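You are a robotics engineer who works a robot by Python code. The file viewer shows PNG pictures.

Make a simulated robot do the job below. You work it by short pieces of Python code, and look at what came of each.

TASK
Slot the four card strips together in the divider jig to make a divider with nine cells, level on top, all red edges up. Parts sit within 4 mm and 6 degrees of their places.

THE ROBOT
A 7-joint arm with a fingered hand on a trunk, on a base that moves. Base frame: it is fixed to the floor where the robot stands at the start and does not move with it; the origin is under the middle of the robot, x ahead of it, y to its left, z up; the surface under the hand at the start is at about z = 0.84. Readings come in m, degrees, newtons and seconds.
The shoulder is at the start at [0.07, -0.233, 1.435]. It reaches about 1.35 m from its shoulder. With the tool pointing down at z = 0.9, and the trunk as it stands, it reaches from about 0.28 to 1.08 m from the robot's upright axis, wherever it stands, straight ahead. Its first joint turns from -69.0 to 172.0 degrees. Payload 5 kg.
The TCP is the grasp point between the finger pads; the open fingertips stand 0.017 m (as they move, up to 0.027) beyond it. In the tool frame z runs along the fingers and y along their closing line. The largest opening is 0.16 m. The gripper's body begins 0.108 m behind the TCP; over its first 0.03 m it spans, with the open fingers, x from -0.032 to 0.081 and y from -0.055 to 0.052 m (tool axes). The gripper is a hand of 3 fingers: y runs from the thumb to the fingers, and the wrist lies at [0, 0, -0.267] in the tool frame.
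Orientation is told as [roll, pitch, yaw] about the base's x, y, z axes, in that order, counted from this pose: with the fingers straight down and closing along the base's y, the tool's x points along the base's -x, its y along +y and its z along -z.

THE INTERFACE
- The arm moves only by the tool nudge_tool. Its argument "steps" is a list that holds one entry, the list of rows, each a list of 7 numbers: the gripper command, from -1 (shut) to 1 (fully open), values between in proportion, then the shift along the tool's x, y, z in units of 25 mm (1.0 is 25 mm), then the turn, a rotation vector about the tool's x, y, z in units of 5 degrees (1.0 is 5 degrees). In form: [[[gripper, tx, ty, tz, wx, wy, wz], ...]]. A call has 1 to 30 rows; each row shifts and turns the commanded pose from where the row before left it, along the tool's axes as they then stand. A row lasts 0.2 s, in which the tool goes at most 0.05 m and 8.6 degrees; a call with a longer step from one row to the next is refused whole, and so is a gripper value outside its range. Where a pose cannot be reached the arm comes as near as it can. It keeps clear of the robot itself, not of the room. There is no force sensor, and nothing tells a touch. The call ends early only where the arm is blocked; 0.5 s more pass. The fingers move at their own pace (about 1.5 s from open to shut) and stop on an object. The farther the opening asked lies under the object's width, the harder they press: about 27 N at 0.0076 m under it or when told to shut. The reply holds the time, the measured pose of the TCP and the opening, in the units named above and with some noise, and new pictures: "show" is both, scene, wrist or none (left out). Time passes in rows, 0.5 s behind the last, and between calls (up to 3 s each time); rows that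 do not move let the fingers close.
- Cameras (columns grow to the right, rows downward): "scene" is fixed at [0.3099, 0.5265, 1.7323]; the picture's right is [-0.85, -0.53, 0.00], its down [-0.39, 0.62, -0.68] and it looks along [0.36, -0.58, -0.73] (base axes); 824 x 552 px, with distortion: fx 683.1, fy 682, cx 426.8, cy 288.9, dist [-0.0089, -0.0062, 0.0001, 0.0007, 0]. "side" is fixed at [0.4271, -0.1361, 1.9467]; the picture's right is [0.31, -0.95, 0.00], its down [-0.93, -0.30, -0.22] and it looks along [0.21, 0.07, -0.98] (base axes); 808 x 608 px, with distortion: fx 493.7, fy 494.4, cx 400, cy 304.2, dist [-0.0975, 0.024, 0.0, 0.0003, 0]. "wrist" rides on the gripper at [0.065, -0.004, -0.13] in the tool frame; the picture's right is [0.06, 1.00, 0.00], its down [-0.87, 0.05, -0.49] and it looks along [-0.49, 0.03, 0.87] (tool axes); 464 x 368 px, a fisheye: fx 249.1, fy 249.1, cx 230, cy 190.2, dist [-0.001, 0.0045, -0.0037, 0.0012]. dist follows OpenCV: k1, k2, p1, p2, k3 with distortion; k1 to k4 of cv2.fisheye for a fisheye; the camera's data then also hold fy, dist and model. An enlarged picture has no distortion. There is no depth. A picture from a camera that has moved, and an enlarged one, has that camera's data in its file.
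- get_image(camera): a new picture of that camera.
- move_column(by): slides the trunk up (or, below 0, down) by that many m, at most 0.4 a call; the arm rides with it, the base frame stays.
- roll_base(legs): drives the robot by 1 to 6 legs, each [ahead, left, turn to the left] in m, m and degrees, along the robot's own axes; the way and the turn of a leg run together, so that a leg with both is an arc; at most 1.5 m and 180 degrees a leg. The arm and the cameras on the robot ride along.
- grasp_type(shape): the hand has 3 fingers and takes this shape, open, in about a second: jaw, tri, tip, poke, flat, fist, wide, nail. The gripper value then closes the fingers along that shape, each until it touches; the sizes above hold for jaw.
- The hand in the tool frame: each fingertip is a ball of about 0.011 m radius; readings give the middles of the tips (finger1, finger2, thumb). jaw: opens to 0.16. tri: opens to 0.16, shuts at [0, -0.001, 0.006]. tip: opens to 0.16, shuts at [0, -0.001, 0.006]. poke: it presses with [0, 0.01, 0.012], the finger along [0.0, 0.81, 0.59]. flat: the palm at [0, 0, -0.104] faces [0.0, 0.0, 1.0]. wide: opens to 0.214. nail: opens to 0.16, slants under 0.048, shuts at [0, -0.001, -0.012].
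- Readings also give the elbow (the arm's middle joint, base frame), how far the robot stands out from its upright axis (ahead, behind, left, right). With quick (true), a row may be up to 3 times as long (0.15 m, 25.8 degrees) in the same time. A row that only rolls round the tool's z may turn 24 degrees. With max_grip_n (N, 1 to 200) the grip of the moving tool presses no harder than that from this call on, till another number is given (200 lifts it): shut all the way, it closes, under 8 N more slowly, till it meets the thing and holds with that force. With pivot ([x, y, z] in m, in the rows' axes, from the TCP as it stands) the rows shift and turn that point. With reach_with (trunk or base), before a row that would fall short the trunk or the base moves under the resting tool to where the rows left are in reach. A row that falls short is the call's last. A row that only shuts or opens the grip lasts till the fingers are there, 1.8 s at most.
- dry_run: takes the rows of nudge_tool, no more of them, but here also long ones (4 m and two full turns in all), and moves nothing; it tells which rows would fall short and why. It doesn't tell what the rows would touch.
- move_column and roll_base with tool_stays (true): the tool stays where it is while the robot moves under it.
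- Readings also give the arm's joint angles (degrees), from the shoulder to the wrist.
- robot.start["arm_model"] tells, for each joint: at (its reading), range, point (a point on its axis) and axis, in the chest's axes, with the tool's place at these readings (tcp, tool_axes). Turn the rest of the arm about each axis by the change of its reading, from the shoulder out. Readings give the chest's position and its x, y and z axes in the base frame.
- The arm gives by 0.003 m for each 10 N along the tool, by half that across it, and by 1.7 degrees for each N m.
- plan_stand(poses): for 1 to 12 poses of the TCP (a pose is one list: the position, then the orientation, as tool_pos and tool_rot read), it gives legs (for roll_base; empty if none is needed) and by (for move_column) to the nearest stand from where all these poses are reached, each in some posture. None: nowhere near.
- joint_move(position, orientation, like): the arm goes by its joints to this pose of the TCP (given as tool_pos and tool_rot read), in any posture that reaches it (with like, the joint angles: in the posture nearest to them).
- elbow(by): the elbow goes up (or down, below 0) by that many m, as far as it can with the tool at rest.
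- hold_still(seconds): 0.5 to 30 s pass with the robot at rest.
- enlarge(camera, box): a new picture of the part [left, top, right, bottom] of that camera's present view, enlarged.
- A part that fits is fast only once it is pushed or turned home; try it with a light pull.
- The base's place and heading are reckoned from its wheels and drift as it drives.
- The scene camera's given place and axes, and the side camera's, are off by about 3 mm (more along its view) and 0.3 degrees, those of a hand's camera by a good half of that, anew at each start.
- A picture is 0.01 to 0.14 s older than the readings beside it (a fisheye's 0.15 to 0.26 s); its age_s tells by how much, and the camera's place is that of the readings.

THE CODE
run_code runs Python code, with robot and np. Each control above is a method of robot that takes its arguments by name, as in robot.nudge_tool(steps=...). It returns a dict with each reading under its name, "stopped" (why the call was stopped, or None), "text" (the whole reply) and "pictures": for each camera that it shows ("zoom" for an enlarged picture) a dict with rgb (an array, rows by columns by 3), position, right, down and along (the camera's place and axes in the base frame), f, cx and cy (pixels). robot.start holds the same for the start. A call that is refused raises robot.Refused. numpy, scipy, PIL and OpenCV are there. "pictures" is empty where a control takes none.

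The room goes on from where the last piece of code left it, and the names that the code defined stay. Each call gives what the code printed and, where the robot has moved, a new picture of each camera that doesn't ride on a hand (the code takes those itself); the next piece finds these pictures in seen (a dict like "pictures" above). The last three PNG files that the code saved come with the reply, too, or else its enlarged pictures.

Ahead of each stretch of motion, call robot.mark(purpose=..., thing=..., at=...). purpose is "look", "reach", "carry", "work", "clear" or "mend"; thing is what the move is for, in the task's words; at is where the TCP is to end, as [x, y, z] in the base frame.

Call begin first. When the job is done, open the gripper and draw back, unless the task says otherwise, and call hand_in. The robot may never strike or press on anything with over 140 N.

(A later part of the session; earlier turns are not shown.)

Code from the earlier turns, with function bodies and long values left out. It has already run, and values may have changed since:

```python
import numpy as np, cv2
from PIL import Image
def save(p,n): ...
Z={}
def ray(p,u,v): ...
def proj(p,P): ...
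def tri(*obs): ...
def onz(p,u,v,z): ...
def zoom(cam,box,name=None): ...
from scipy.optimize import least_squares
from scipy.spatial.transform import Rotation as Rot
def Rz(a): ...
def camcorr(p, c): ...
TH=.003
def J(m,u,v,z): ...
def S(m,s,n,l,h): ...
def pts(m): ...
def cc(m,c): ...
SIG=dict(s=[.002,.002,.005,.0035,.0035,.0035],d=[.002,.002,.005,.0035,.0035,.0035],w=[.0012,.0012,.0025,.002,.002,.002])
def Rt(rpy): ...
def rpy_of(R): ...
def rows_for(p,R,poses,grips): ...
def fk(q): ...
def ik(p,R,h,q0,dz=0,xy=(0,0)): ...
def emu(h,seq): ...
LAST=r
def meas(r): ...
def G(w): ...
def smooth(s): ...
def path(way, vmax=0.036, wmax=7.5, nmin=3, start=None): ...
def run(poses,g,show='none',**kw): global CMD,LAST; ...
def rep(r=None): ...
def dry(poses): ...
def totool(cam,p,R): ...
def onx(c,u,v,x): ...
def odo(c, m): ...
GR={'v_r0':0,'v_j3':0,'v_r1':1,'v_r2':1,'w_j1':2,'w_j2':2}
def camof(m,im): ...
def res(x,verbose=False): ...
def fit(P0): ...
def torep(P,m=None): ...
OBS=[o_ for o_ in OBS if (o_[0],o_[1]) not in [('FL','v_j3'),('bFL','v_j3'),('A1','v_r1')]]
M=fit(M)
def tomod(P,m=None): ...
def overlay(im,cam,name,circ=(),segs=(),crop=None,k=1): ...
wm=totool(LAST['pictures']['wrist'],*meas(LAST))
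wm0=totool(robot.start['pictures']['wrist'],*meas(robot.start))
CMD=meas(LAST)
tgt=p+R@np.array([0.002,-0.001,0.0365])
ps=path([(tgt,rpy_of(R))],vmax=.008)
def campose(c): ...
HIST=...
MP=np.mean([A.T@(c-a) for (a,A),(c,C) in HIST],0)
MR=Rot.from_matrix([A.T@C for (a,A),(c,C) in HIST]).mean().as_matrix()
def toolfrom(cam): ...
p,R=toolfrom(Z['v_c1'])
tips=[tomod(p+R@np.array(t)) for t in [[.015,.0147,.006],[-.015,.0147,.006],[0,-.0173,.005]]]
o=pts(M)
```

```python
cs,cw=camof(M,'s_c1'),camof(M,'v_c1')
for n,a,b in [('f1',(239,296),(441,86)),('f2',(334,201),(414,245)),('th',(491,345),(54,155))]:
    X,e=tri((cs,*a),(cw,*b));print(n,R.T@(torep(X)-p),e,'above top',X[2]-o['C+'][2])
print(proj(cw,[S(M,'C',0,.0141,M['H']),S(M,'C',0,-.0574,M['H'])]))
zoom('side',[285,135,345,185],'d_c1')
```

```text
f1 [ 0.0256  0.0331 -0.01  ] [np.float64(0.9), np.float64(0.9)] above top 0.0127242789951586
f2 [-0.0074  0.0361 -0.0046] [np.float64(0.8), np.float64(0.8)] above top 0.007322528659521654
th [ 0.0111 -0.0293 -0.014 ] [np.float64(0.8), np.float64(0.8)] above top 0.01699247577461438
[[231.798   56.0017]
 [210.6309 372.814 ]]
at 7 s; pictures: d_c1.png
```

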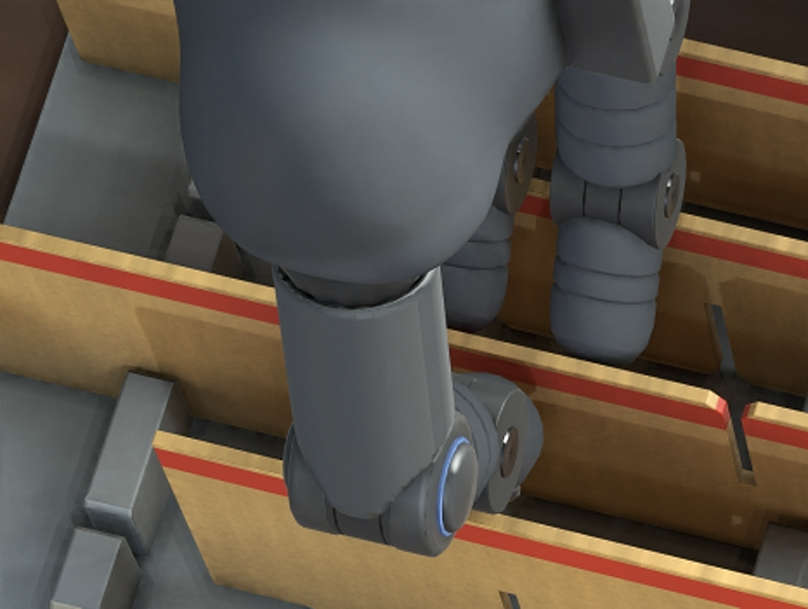

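```python
r=robot.get_image(camera='wrist');print(r['text'],r.keys());print({a:b for a,b in r['pictures']['wrist'].items() if a!='rgb'})
zoom('wrist',[160,120,300,260],'v_c2');print({a:b for a,b in Z['v_c2'].items() if a!='rgb'})
print(np.abs(Z['v_c2']['rgb'].astype(float)-Z['v_c1']['rgb']).mean())
zoom('wrist',[150,0,350,140],'v_c3');zoom('wrist',[160,200,300,320],'v_c4')
print(proj(camof(M,'v_r2'),[S(M,'C',0,.0141,M['H']),S(M,'C',0,-.0574,M['H'])]))
GR['v_c3']=GR['v_c4']=1
print(proj(camof(M,'v_c3'),[o[k] for k in ('D+','B+','C+b')]),proj(camof(M,'v_c4'),[o[k] for k in ('D-','C-','B-')]))
```

```text
taken dict_keys(['stopped', 'text', 'taken', 'pictures'])
{'position': array([0.9012, 0.2787, 1.0442]), 'right': array([ 0.9913,  0.1318, -0.0062]), 'down': array([ 0.1177, -0.863 ,  0.4912]), 'along': array([ 0.0594, -0.4877, -0.871 ]), 'f': 249.1, 'cx': 230.0, 'cy': 190.2, 'fy': 249.1, 'dist': array([-0.001 ,  0.0045, -0.0037,  0.0012]), 'model': 'fisheye', 'age_s': 0.239}
{'position': array([0.9012, 0.2787, 1.0442]), 'right': array([ 0.9913,  0.1318, -0.0062]), 'down': array([ 0.1177, -0.863 ,  0.4912]), 'along': array([ 0.0594, -0.4877, -0.871 ]), 'f': 781.9, 'cx': 231.8, 'cy': 232.6, 'age_s': 0.239}
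12.127526753864448
[[228.1572 -11.3871]
 [211.3467 272.2695]]
[[ 64.0996 275.5311]
 [308.023  302.8938]
 [192.9974  83.9482]] [[ 68.4762 265.0149]
 [202.543  275.9469]
 [331.2597 284.0717]]
at 7 s; pictures: v_c2.png, v_c3.png, v_c4.png
```

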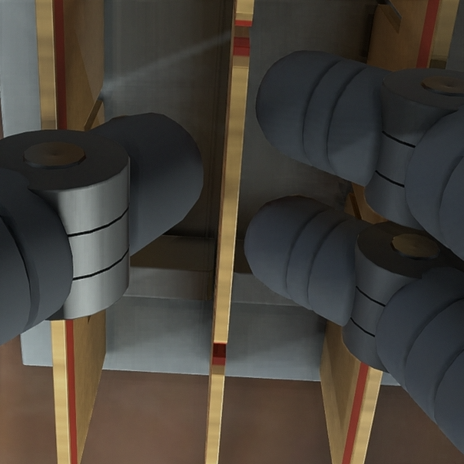

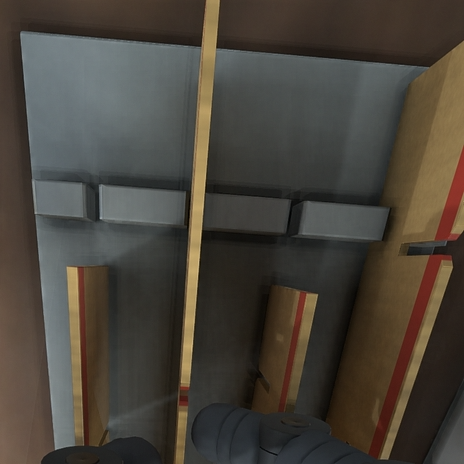

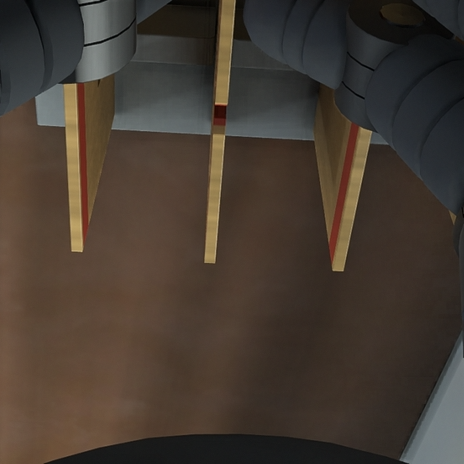

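```python
def pnp(obs,m,pts_=None,prior=(.003,.006),verbose=True):
    o=pts_ or pts(m);base={im:odo(camcorr(Z[im],cc(m,'w')),m) for _,im,_,_ in obs}
    def f(c):
        r=[]
        for n,im,u,v in obs: r+=list((proj(camcorr(base[im],c),o[n])[0]-[u,v])/1.0)
        return np.r_[r,c[:3]/prior[0],c[3:]/prior[1]]
    s=least_squares(f,np.zeros(6),x_scale=.001,loss='soft_l1')
    if verbose: print('corr',s.x,'res',s.fun[:-6].round(1),'sd',np.sqrt(np.diag(np.linalg.inv(s.jac.T@s.jac))))
    return s.x,{im:camcorr(base[im],s.x) for im in base}
c1,cams=pnp([('D+','v_c3',72,267),('B+','v_c3',313,294),('D-','v_c4',77,251),('C-','v_c4',210,263),('B-','v_c4',338,271),('A+b','v_c3',409,83)],M)
print(cams['v_c3']['position'],odo(camcorr(Z['v_c3'],cc(M,'w')),M)['position'])
c0,cams0=pnp([x for x in OBS if x[1] in('v_r1','v_r2')],M)
print(cams0['v_r1']['position'],odo(camcorr(Z['v_r1'],cc(M,'w')),M)['position'])
cw=camcorr(odo(camcorr(Z['v_c1'],cc(M,'w')),M),c1)
for n,a,b in [('f1',(239,296),(441,86)),('f2',(334,201),(414,245)),('th',(491,345),(54,155))]:
    X,e=tri((cs,*a),(cw,*b));print(n,Rz(-M['Cyaw'])@(X-S(M,'C',0,0,M['H'])),e)
cd=camof(M,'d_c1')
```

```text
corr [-0.0016  0.0035 -0.0014  0.0017 -0.0008 -0.0005] res [ 0.1  0.1 -0.2  0.1 -0.   0.6  0.  -0.4 -0.1 -0.2  0.3 -0.1] sd [0.0007 0.0005 0.0002 0.0026 0.0038 0.0018]
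[0.9014 0.2715 1.0475] [0.9028 0.274  1.0446]
corr [ 0.     -0.0001  0.     -0.0004  0.001  -0.0018] res [-0.5 -0.3 -0.5  0.1  1.1  0.1  0.1 -0.2  0.3 -0.1 -0.2  0.1  0.   0.8] sd [0.0007 0.0007 0.0002 0.0029 0.0035 0.0018]
[0.9045 0.2701 1.0798] [0.9044 0.27   1.0799]
f1 [0.0328 0.0133 0.0143] [np.float64(0.7), np.float64(0.7)]
f2 [ 0.0339 -0.0178  0.0126] [np.float64(0.7), np.float64(0.7)]
th [-0.03   -0.0006  0.02  ] [np.float64(0.8), np.float64(0.8)]
at 7 s; pictures: none, as the robot has not moved
```

```python
LAST=robot.hold_still(seconds=0.5);rep()
zoom('wrist',[160,120,300,260],'v_c2');zoom('wrist',[150,0,350,140],'v_c3');zoom('wrist',[160,200,300,320],'v_c4')
print({a:b for a,b in Z['v_c2'].items() if a!='rgb'})
```

```text
t 7.8 pos [0.9103, 0.213, 0.9118] rot [-0.3, 0.0, -86.1] w 0.0091 | cmd [0.9094 0.2118 0.9109] [ -0.3   0.2 -86.1]
 tips [[0.0149, 0.015, 0.0055], [-0.0147, 0.0144, 0.0059], [0.0005, -0.0173, 0.005]] q [91.4, 20.9, -113.9, 69.9, -68.3, 9.0, 158.9] chest [0.0093, -0.0015, 1.429]
{'position': array([0.9013, 0.2786, 1.0446]), 'right': array([ 0.9913,  0.1317, -0.0056]), 'down': array([ 0.1174, -0.8633,  0.4908]), 'along': array([ 0.0598, -0.4872, -0.8713]), 'f': 781.9, 'cx': 231.8, 'cy': 232.6, 'age_s': 0.216}
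at 8 s; pictures: scene, side, v_c2.png, v_c3.png, v_c4.png
```

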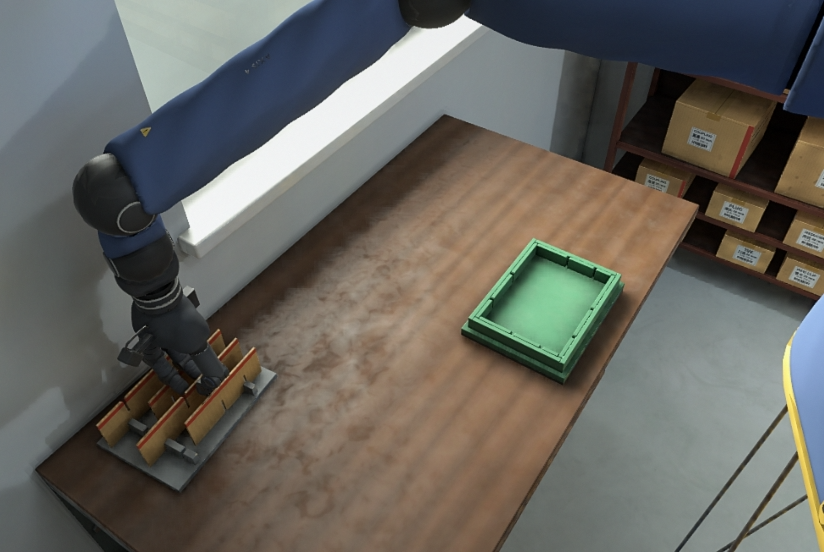

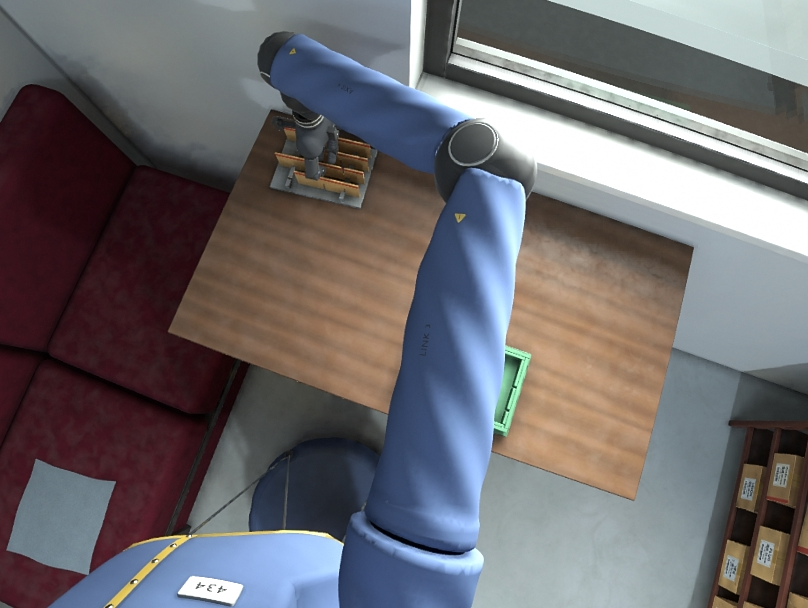

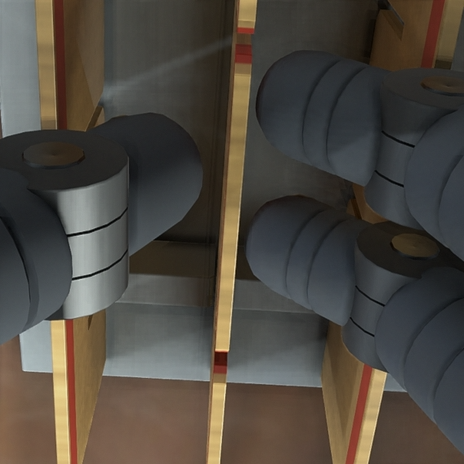

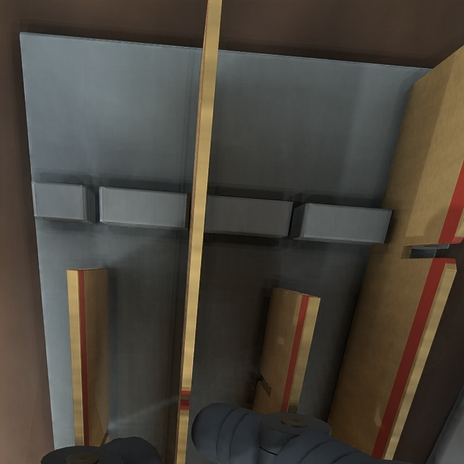

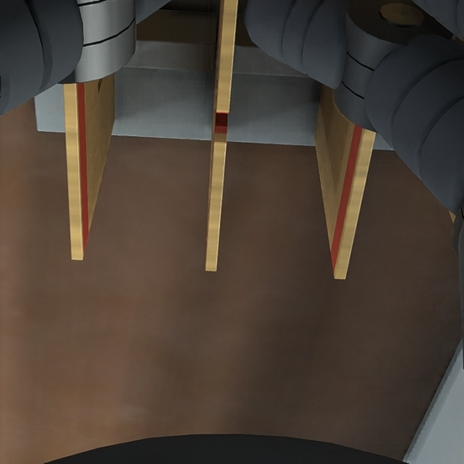

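```python
OBS+=[('D+','v_c3',72,270),('B+','v_c3',316,297),('D-','v_c4',77,260),('C-','v_c4',211,271),('B-','v_c4',340,279),('A+b','v_c3',412,85)]
GR.update(v_c2=3,v_c3=3,v_c4=3);GR.pop('v_c1')
GS={0:1,1:10,2:1,3:1}
P0=dict(M)
for i in range(6): P0[f'n3_{i}']=0.
keys=list(P0)
def res(x,verbose=False):
    m=dict(zip(keys,x));o=pts(m);r=[];cams={}
    for n,im,u,v in OBS:
        if im not in cams: cams[im]=camof(m,im)
        e=proj(cams[im],o[n])[0]-[u,v];r+=list(e/1.5)
        if verbose and np.hypot(*e)>3.5: print(n,im,e)
    for c in 'sdw': r+=list(cc(m,c)/SIG[c])
    for g in set(GR.values()): r+=list(cc(m,f'n{g}_')/([.0007]*3+[.002]*3)/GS[g])
    r+=[(m[s+'lean'])/3 for s in 'ABCD']+[m['ox']/.004,m['oy']/.004,m['oa']/.5]
    return np.array(r)
M=fit(P0);o=pts(M);print([cc(M,f'n{g}_') for g in range(4)])
zoom('scene',[130,335,250,420],'s_c1');zoom('side',[285,135,345,185],'d_c1')
cs,cw,cd=camof(M,'s_c1'),camof(M,'v_c2'),camof(M,'d_c1')
for n,a,b in [('f1',(239,296),(441,86)),('f2',(334,201),(414,245)),('th',(491,345),(54,155))]:
    X,e=tri((cs,*a),(cw,*b));print(n,Rz(-M['Cyaw'])@(X-S(M,'C',0,0,M['H'])),e)
p,R=meas(LAST)
for k in ['B+','B-','C+','C-','D+','D-','C+b','C-b']: print(k,R.T@(torep(o[k])-p))
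tips=[tomod(p+R@np.array(t)) for t in [[.015,.0147,.006],[-.015,.0147,.006],[0,-.0173,.005]]]
overlay(Z['s_c1']['rgb'],cs,'ov1.png',[(t,.011) for t in tips],[(o[s+'+'],o[s+'-']) for s in 'ABCD'],crop=(200,170,650,470),k=2)
overlay(Z['d_c1']['rgb'],cd,'ov2.png',[(t,.011) for t in tips],[(o[s+'+'],o[s+'-']) for s in 'ABCD'],crop=(380,130,800,560),k=2)
overlay(Z['v_c2']['rgb'],cw,'ov3.png',[(t,.011) for t in tips],[(o[s+'+'],o[s+'-']) for s in 'BCD'],k=2)
```

```text
iFR w_j1 [3.0285 2.429 ]
gLn d_j1 [-0.2113  3.9732]
D-b s_r2 [ 0.0397 -4.1775]
B-b d_r2 [ 0.6574 -4.7825]
C2 s_r2 [2.5843 2.9601]
jx=0.5495(0.0015), jy=-0.2460(0.0013), jyaw=-1.5201(0.1132), zt=0.8835(0.0020), zf=0.8598(0.0021), hu=0.0862(0.0003), hv=0.1161(0.0004), tw=0.0079(0.0002), tl=0.0058(0.0002), gn=-0.0418(0.0002), gf=0.0102(0.0001), gl=0.0576(0.0003), gr=-0.0141(0.0002), bm=0.0079(0.0001), Ll=0.2153(0.0008), Ls=0.1555(0.0006), H=0.0589(0.0006), zb=0.8488(0.0021), sd=0.0301(0.0004), Ax=0.9811(0.0019), Ay=0.2288(0.0021), Ayaw=3.7919(0.1626), Alean=1.3750(0.4493), Bx=0.9474(0.0018), By=0.1923(0.0019), Byaw=3.6401(0.1647), Blean=0.4723(0.6092), Cx=0.9091(0.0017), Cy=0.2205(0.0020), Cyaw=3.7573(0.1449), Clean=1.2941(0.4231), Dx=0.8757(0.0016), Dy=0.1900(0.0019), Dyaw=3.1684(0.1591), Dlean=1.1410(0.3859), s0=0.0005(0.0016), s1=-0.0003(0.0016), s2=-0.0043(0.0040), s3=0.0017(0.0014), s4=0.0000(0.0015), s5=0.0031(0.0018), d0=-0.0006(0.0016), d1=0.0008(0.0018), d2=0.0038(0.0037), d3=-0.0020(0.0017), d4=0.0002(0.0015), d5=0.0005(0.0020), w0=0.0005(0.0008), w1=0.0003(0.0010), w2=0.0006(0.0017), w3=-0.0012(0.0018), w4=0.0011(0.0018), w5=-0.0002(0.0017), ox=-0.0001(0.0016), oy=-0.0013(0.0022), oa=-0.2047(0.1467)
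[array([ 0.    ,  0.0002, -0.0008, -0.    , -0.0008,  0.0001]), array([ 0.0023, -0.0016, -0.0003, -0.002 ,  0.0021, -0.0021]), array([ 0.    , -0.0001,  0.0008, -0.0023,  0.0014,  0.0002]), array([ 0.0001,  0.    ,  0.    ,  0.0005,  0.0005, -0.0006])]
f1 [0.0311 0.015  0.0168] [np.float64(0.1), np.float64(0.1)]
f2 [ 0.0333 -0.0168  0.013 ] [np.float64(0.2), np.float64(0.2)]
th [-0.0302  0.0002  0.0199] [np.float64(0.0), np.float64(0.0)]
B+ [0.0593 0.0359 0.0039]
B- [-0.0962  0.0358  0.0039]
C+ [0.1197 0.0002 0.0041]
C- [-0.0956  0.0004  0.0041]
D+ [ 0.0616 -0.0345  0.0043]
D- [-0.0939 -0.0359  0.0043]
C+b [ 0.1197 -0.0009  0.063 ]
C-b [-0.0956 -0.0006  0.063 ]
at 8 s; pictures: ov1.png, ov2.png, ov3.png
```

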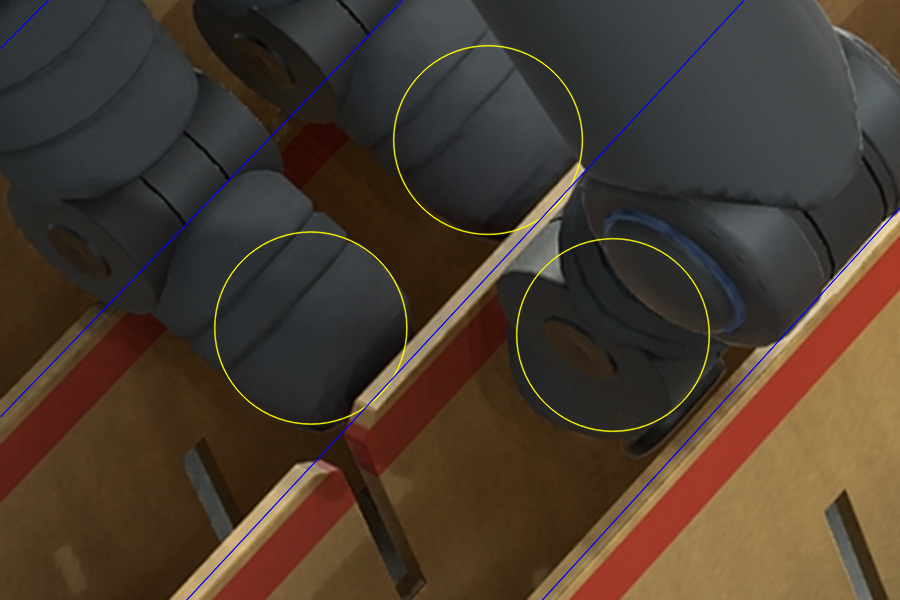

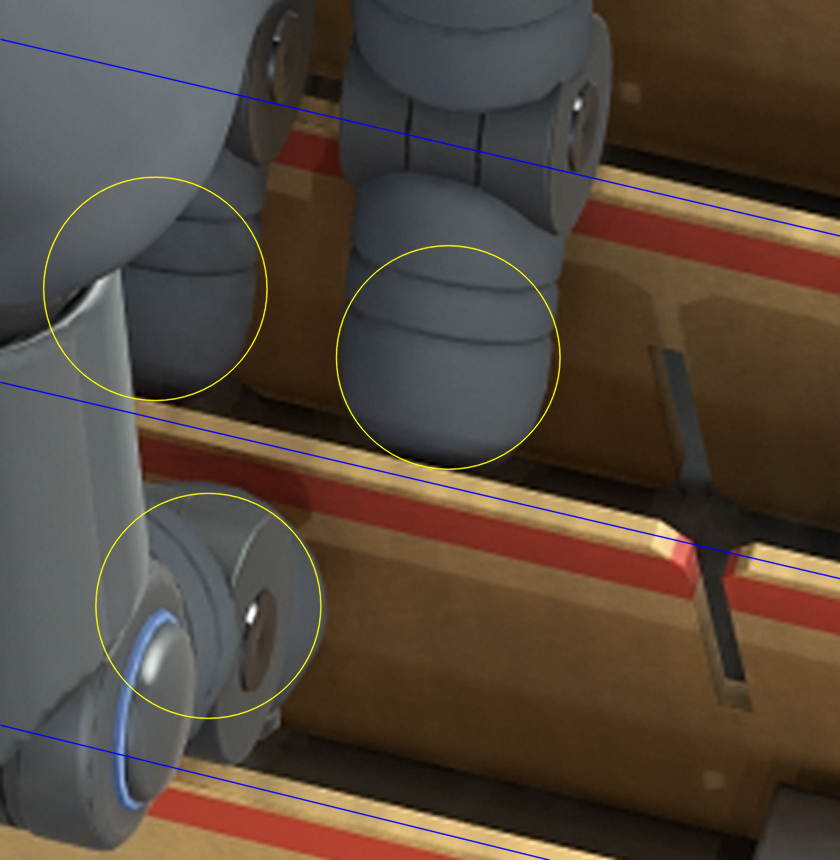

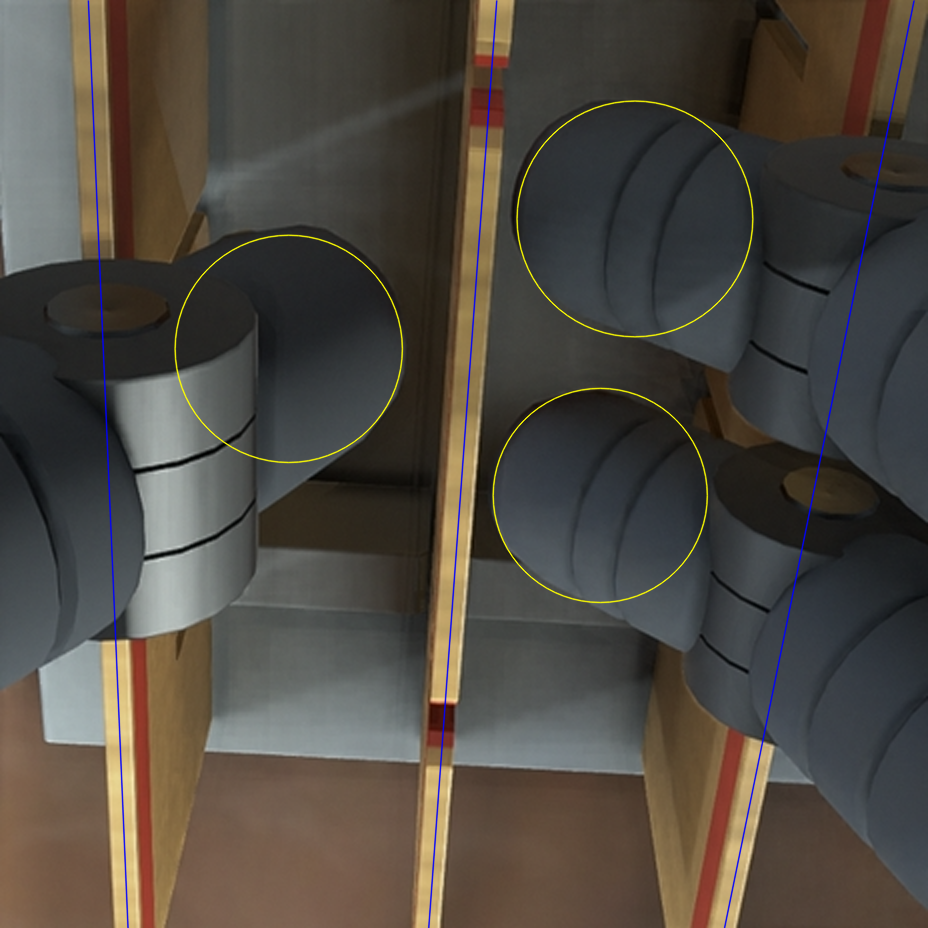

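```python
def ony(c,u,v,y):
    o_,d=ray(c,u,v);A=Rz(-M['Cyaw']);o_=A@(o_-S(M,'C',0,0,M['H']));d=A@d;return o_+d*(y-o_[1])/d[1]
yc=(Rz(-M['Cyaw'])@(tomod(p)-S(M,'C',0,0,M['H'])));print('tcp',yc)
for off in (.009,.010,.011):
    print(off,'f2 side',ony(cd,671,186,yc[1]-.0147-off),'f1 side',ony(cd,521,158,yc[1]+.0149-off),'f2 scene',ony(cs,334,201,yc[1]-.0147+off),'f1 scene',ony(cs,237,295,yc[1]+.0149+off),'wrist',ony(cw,441,86,yc[1]+.0149+off),ony(cw,414,245,yc[1]-.0147+off))
a=zoom('scene',[90,370,220,470]);b=Z['s_r1']
Image.fromarray(np.hstack([b['rgb'][80:480,280:680],a['rgb'][80:480,280:680]])).save('cmp.png')
Image.fromarray(((a['rgb'].astype(int)+b['rgb'])//2).astype(np.uint8)).save('cmp2.png')
```

```text
tcp [-0.0003 -0.0121  0.0041]
0.009 f2 side [ 0.0373 -0.0358  0.009 ] f1 side [ 0.035  -0.0062  0.0107] f2 scene [ 0.0347 -0.0178  0.0112] f1 scene [0.0377 0.0118 0.0088] wrist [0.0339 0.0118 0.0073] [ 0.0338 -0.0178  0.0108]
0.01 f2 side [ 0.0355 -0.0368  0.0126] f1 side [ 0.0333 -0.0072  0.0139] f2 scene [ 0.033  -0.0168  0.0134] f1 scene [0.0359 0.0128 0.0112] wrist [0.033  0.0128 0.0104] [ 0.0333 -0.0168  0.0125]
0.011 f2 side [ 0.0336 -0.0378  0.0162] f1 side [ 0.0316 -0.0082  0.0172] f2 scene [ 0.0314 -0.0158  0.0157] f1 scene [0.034  0.0138 0.0137] wrist [0.032  0.0138 0.0135] [ 0.0328 -0.0158  0.0143]
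at 8 s; pictures: cmp.png, cmp2.png
```

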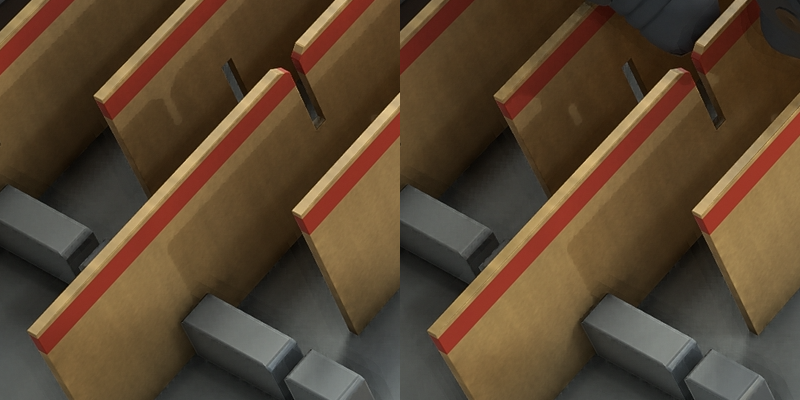

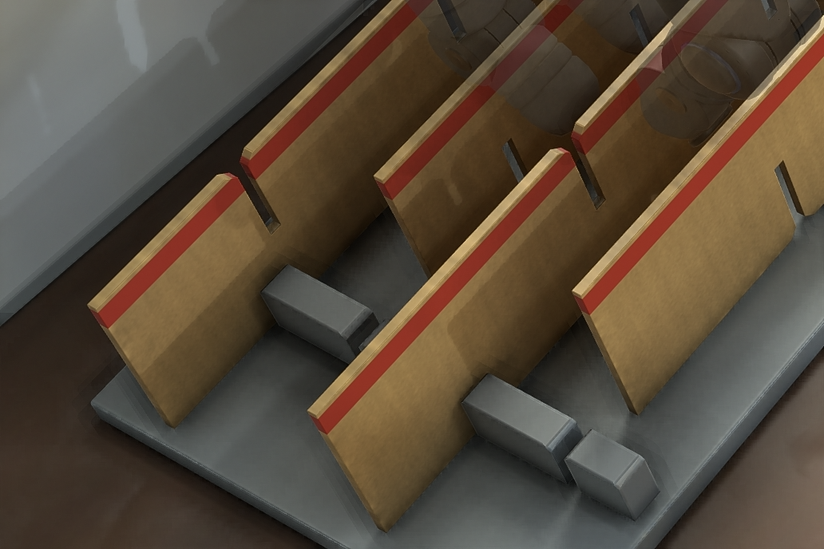

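```python
def stripsegs(m,s):
    L=m['Ll'] if s in 'AC' else m['Ls'];H=m['H'];out=[]
    for n in (-TH/2,TH/2): out.append((S(m,s,n,L/2,H),S(m,s,n,-L/2,H)))
    for g in (1,-1): out+= [(S(m,s,-TH/2,g*L/2,H),S(m,s,TH/2,g*L/2,H)),(S(m,s,-TH/2,g*L/2,H),S(m,s,-TH/2,g*L/2,0))]
    out.append((S(m,s,-TH/2,L/2,0),S(m,s,-TH/2,-L/2,0)))
    return out
sg=sum([stripsegs(M,s) for s in 'ABCD'],[])
overlay(Z['s_r1']['rgb'],camof(M,'s_r1'),'ov1.png',[],sg,crop=(280,60,700,549),k=2)
overlay(Z['s_r2']['rgb'],camof(M,'s_r2'),'ov2.png',[],sg,crop=(100,50,620,549),k=2)
```

```text
at 8 s; pictures: ov1.png, ov2.png
```

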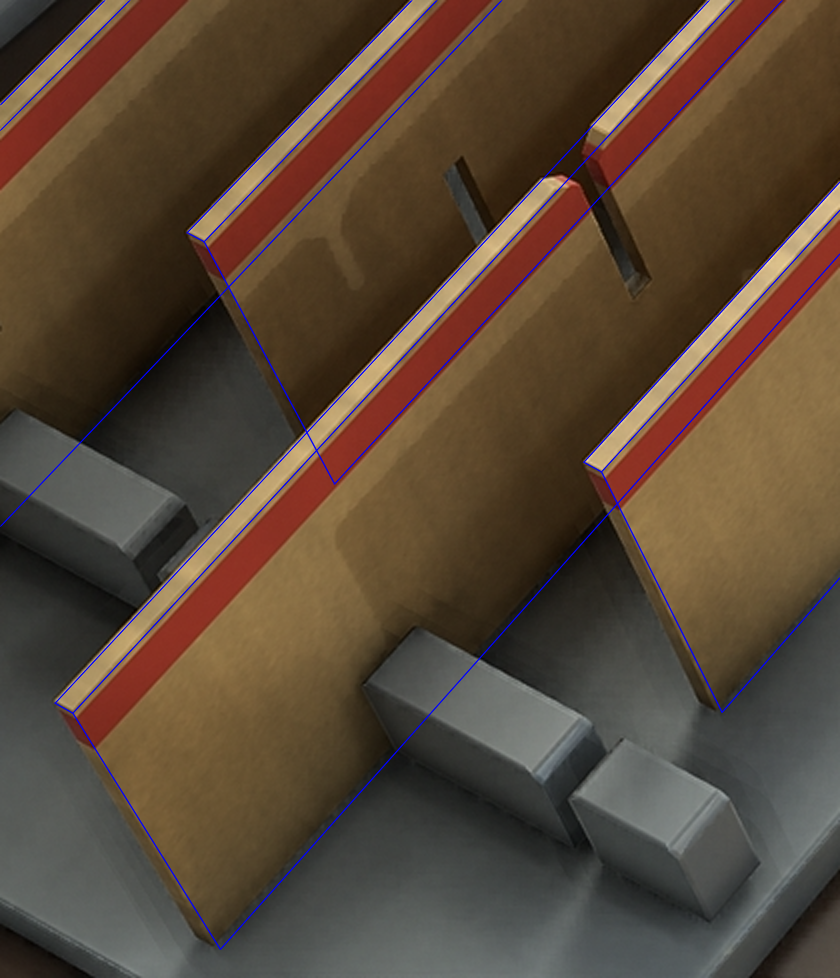

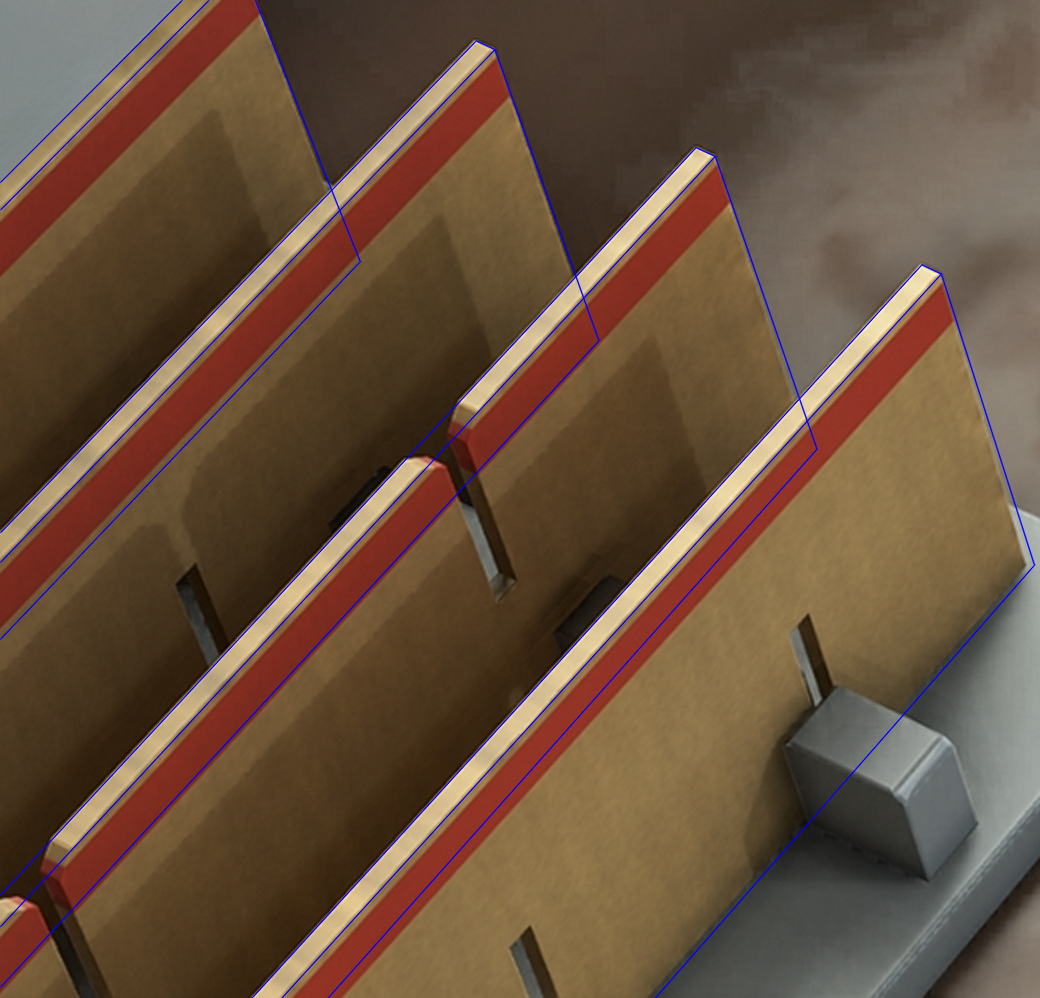

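```python
CMD=(CMD[0],CMD[1])
t2=(CMD[0]+np.array([0,0,-.0022]),CMD[1])
r=run([t2,t2,t2,t2,t2],[G(.009),G(.009),-1,-1,-1])
zoom('wrist',[160,120,300,260],'v_c5');zoom('scene',[130,335,250,420],'s_c2')
```

```text
t 9.5 pos [0.9102, 0.2124, 0.9104] rot [-0.3, 0.0, -86.1] w 0.0002 | cmd [0.9094 0.2118 0.9087] [ -0.3   0.2 -86.1]
 tips [[0.0149, 0.0095, 0.0062], [-0.015, 0.0094, 0.0052], [0.0006, -0.0098, 0.0035]] q [91.2, 20.8, -113.9, 69.8, -68.2, 8.8, 158.9] chest [0.0094, -0.0015, 1.429]
at 10 s; pictures: scene, side, v_c5.png, s_c2.png
```

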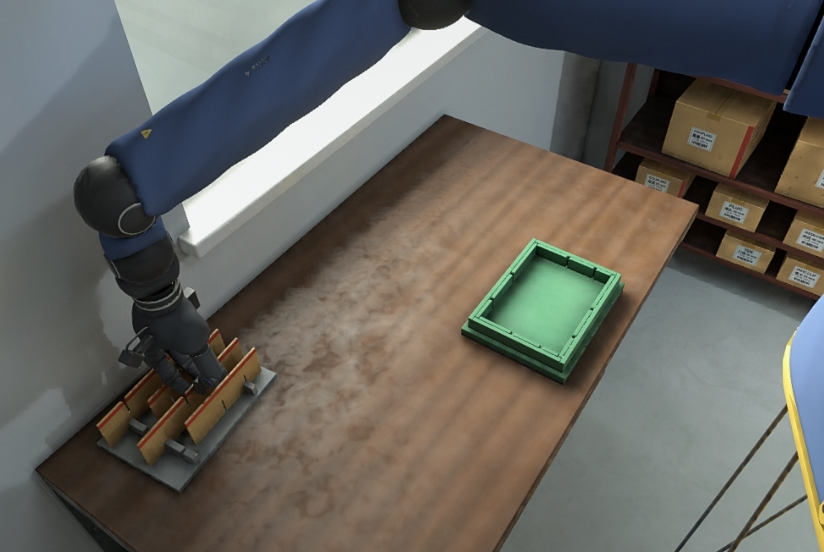

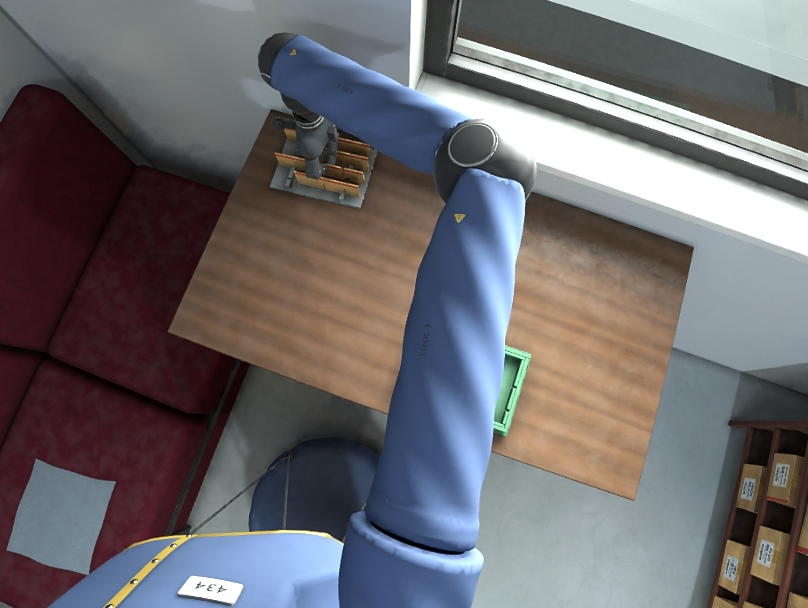

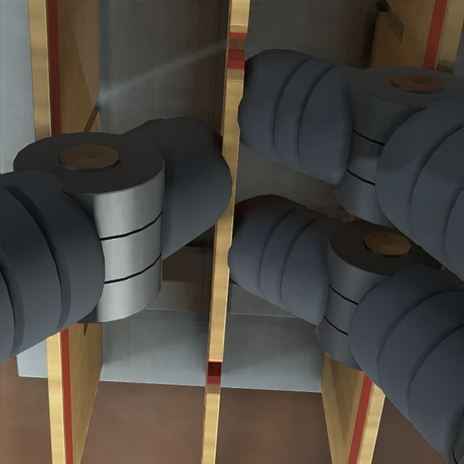

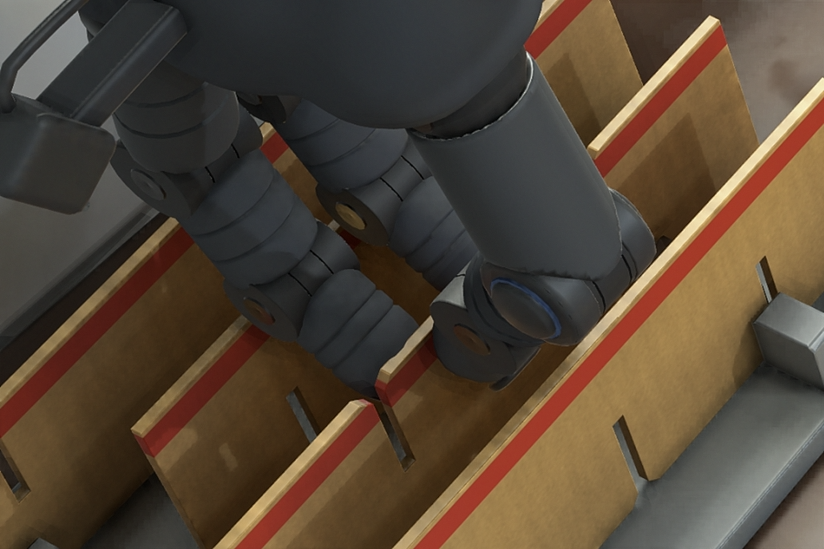

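```python
robot.mark(purpose='carry',thing='first long card strip',at=[0.508,-0.232,0.92])
ps=path([(CMD[0]+[0,0,.014],rpy_of(CMD[1]))],vmax=.006)
r=run(ps+[ps[-1]]*2,-1)
zoom('wrist',[160,120,300,260],'v_c6');zoom('scene',[115,335,275,470],'s_c3');zoom('wrist',[160,200,300,320],'v_c7')
```

```text
t 11.1 pos [0.9085, 0.213, 0.9233] rot [-0.2, 0.0, -86.1] w 0.0002 | cmd [0.9094 0.2118 0.9227] [ -0.3   0.2 -86.1]
 tips [[0.0149, 0.0095, 0.0062], [-0.015, 0.0094, 0.0052], [0.0006, -0.0098, 0.0035]] q [92.0, 21.3, -113.3, 70.6, -69.1, 8.9, 159.1] chest [0.0094, -0.0015, 1.429]
at 11 s; pictures: scene, side, v_c6.png, s_c3.png, v_c7.png
```

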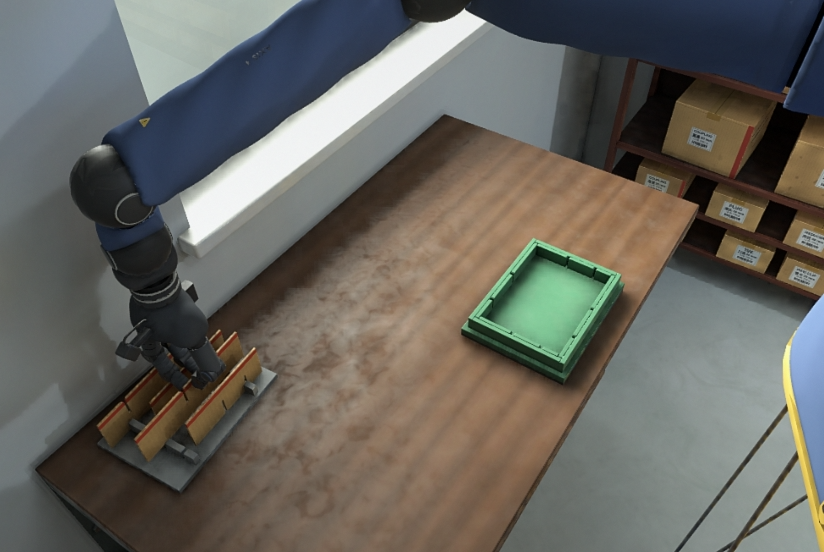

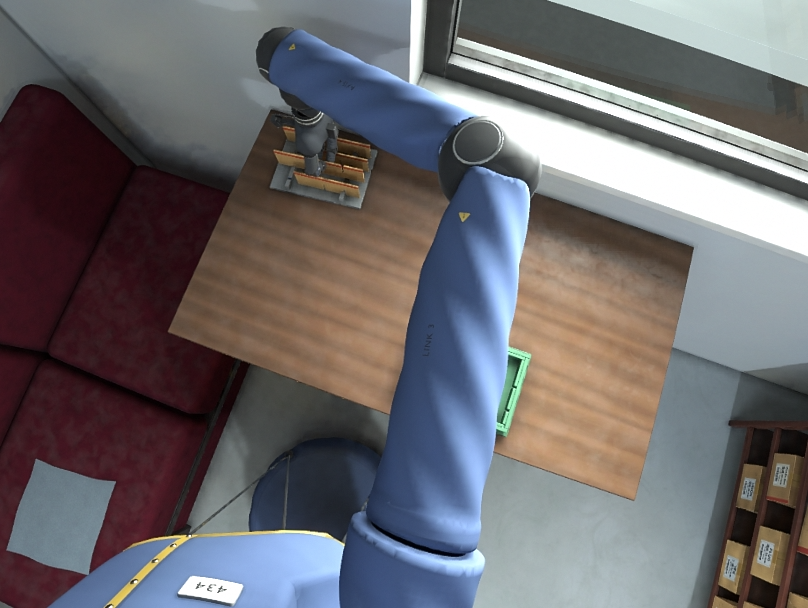

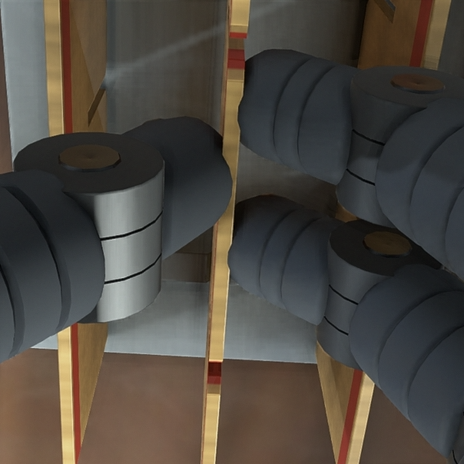

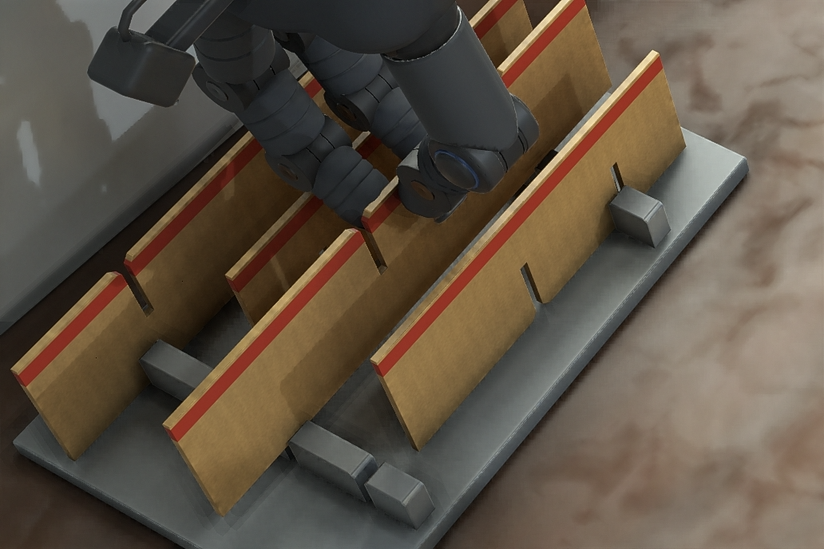

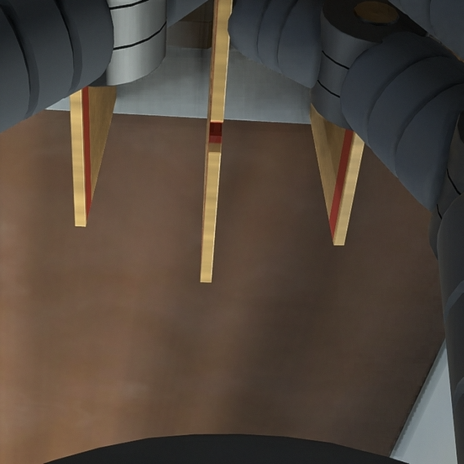

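```python
yawJ=M['jyaw']-M['oa']+90
hv=torep(J(M,M['gn'],.012,.958));print(hv,yawJ)
a=CMD[0];e=rpy_of(CMD[1])
ps=path([(a+[0,0,.035],e),(a+[-.004,-.002,.074],e),([.86,.165,1.015],[0,0,-68]),([.69,-.04,1.005],[0,0,10]),([hv[0]+.012,hv[1]+.012,.975],[0,0,yawJ-5]),(hv,[0,0,yawJ])],vmax=.028,wmax=7.4)
print(len(ps))
for q,Q in ps[:12]: print(q,rpy_of(Q).round(1))
print(robot.dry_run(steps=[rows_for(*CMD,ps[1::2]+[ps[-1]],[-1]*(len(ps[1::2])+1))])['text'])
```

```text
[ 0.509  -0.2298  0.958 ] 88.6845455608043
34
[0.9094 0.2118 0.9287] [ -0.3   0.2 -86.1]
[0.9094 0.2118 0.9407] [ -0.3   0.2 -86.1]
[0.9094 0.2118 0.9586] [ -0.3   0.2 -86.1]
[0.9076 0.211  0.9855] [ -0.3   0.2 -86.1]
[0.9026 0.2077 1.0007] [ -0.3   0.2 -85.5]
[0.8874 0.1932 1.0094] [ -0.2   0.1 -79.6]
[0.868  0.1734 1.0144] [ -0.    0.  -71.4]
[0.8522 0.1565 1.015 ] [  0.    0.  -64.7]
[0.8377 0.1403 1.0148] [  0.    0.  -58.4]
[0.8235 0.1237 1.0144] [  0.    0.  -52.1]
[0.8096 0.107  1.0139] [  0.    0.  -45.7]
[0.796  0.0902 1.0133] [  0.    0.  -39.4]
every row is in reach
fingertips at the last pose, as now bent (base frame): [[0.499, -0.243, 0.953], [0.5, -0.213, 0.953], [0.519, -0.229, 0.955]]
at 11 s; pictures: scene, side
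```

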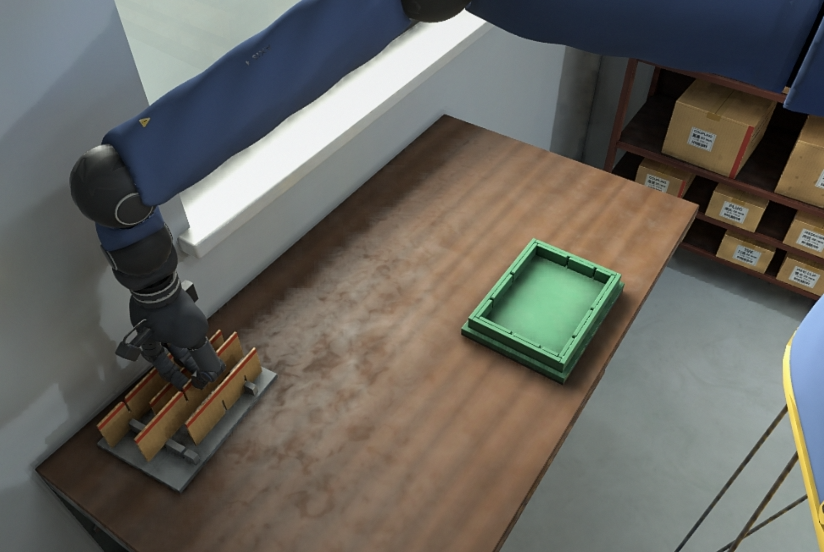

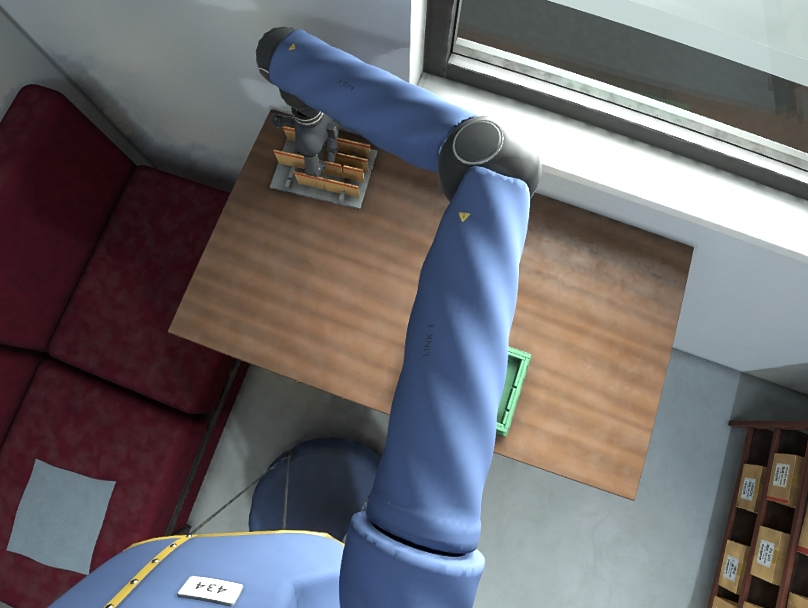

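```python
ps1=path([(a+[0,0,.04],e),(a+[-.003,-.002,.08],e)],vmax=.018)
r=run(ps1,-1,show='wrist')
save(r['pictures']['wrist'],'w3.png')
ps=path([([.86,.165,1.015],[0,0,-68]),([.69,-.04,1.005],[0,0,10]),([hv[0]+.012,hv[1]+.012,.975],[0,0,yawJ-5]),(hv,[0,0,yawJ])],vmax=.032,wmax=7.55)
print(len(ps))
zoom('scene',[105,290,275,450],'s_c4')
```

```text
t 12.7 pos [0.9057, 0.2123, 1.0038] rot [-0.2, 0.1, -86.1] w 0.0002 | cmd [0.9064 0.2098 1.0027] [ -0.3   0.2 -86.1]
 tips [[0.0149, 0.0095, 0.0062], [-0.015, 0.0094, 0.0052], [0.0006, -0.0098, 0.0035]] q [97.6, 22.6, -112.5, 74.5, -72.8, 11.8, 160.8] chest [0.008, -0.0018, 1.4258]
25
at 13 s; pictures: scene, side, w3.png, s_c4.png
```

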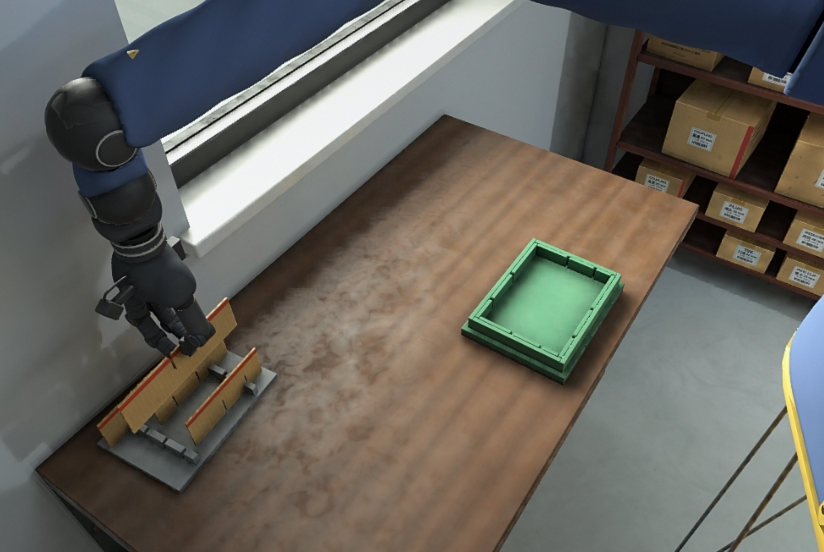

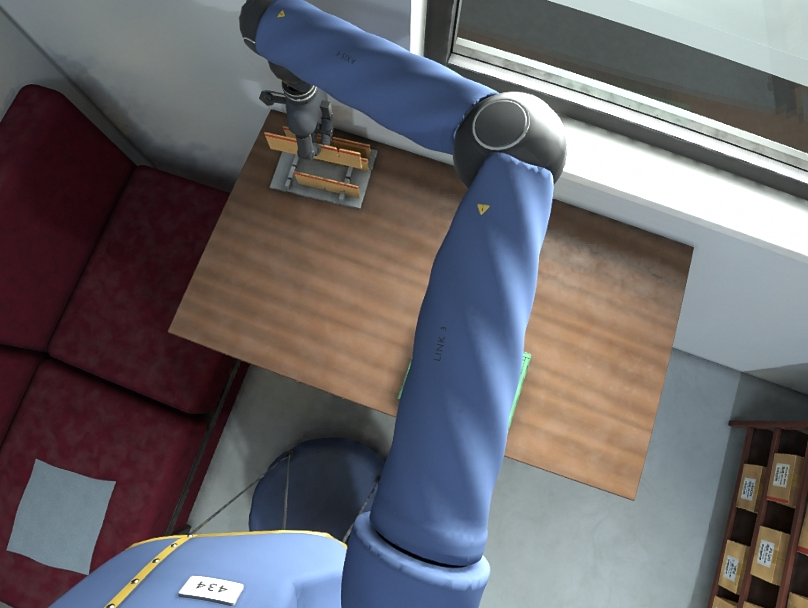

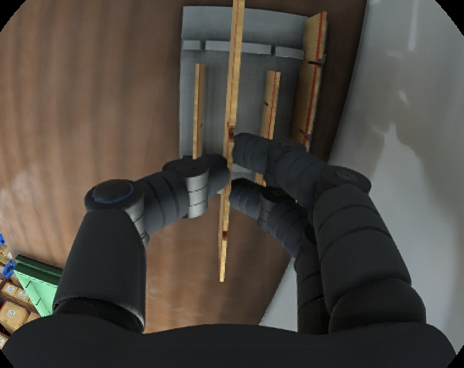

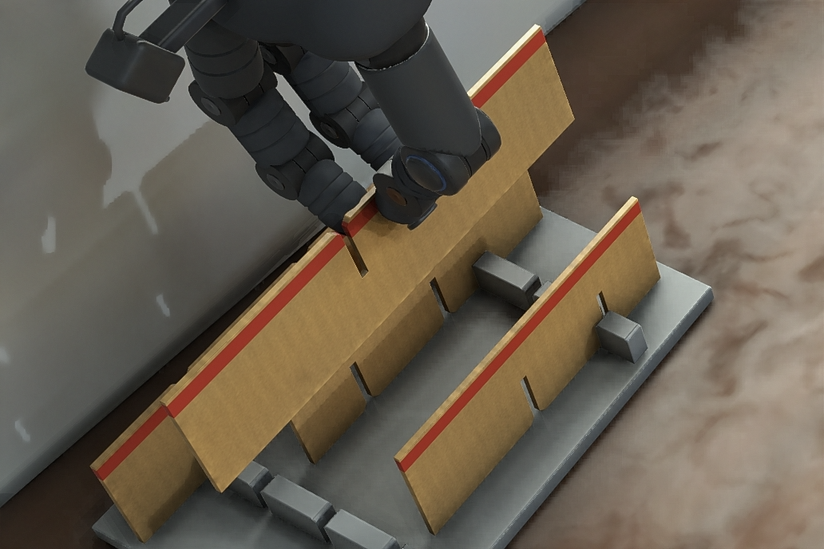

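```python
zoom('side',[258,122,378,182],'d_c4');zoom('wrist',[200,0,280,90],'v_c8');zoom('wrist',[190,215,260,290],'v_c9')
```

```text
at 13 s; pictures: d_c4.png, v_c8.png, v_c9.png
```

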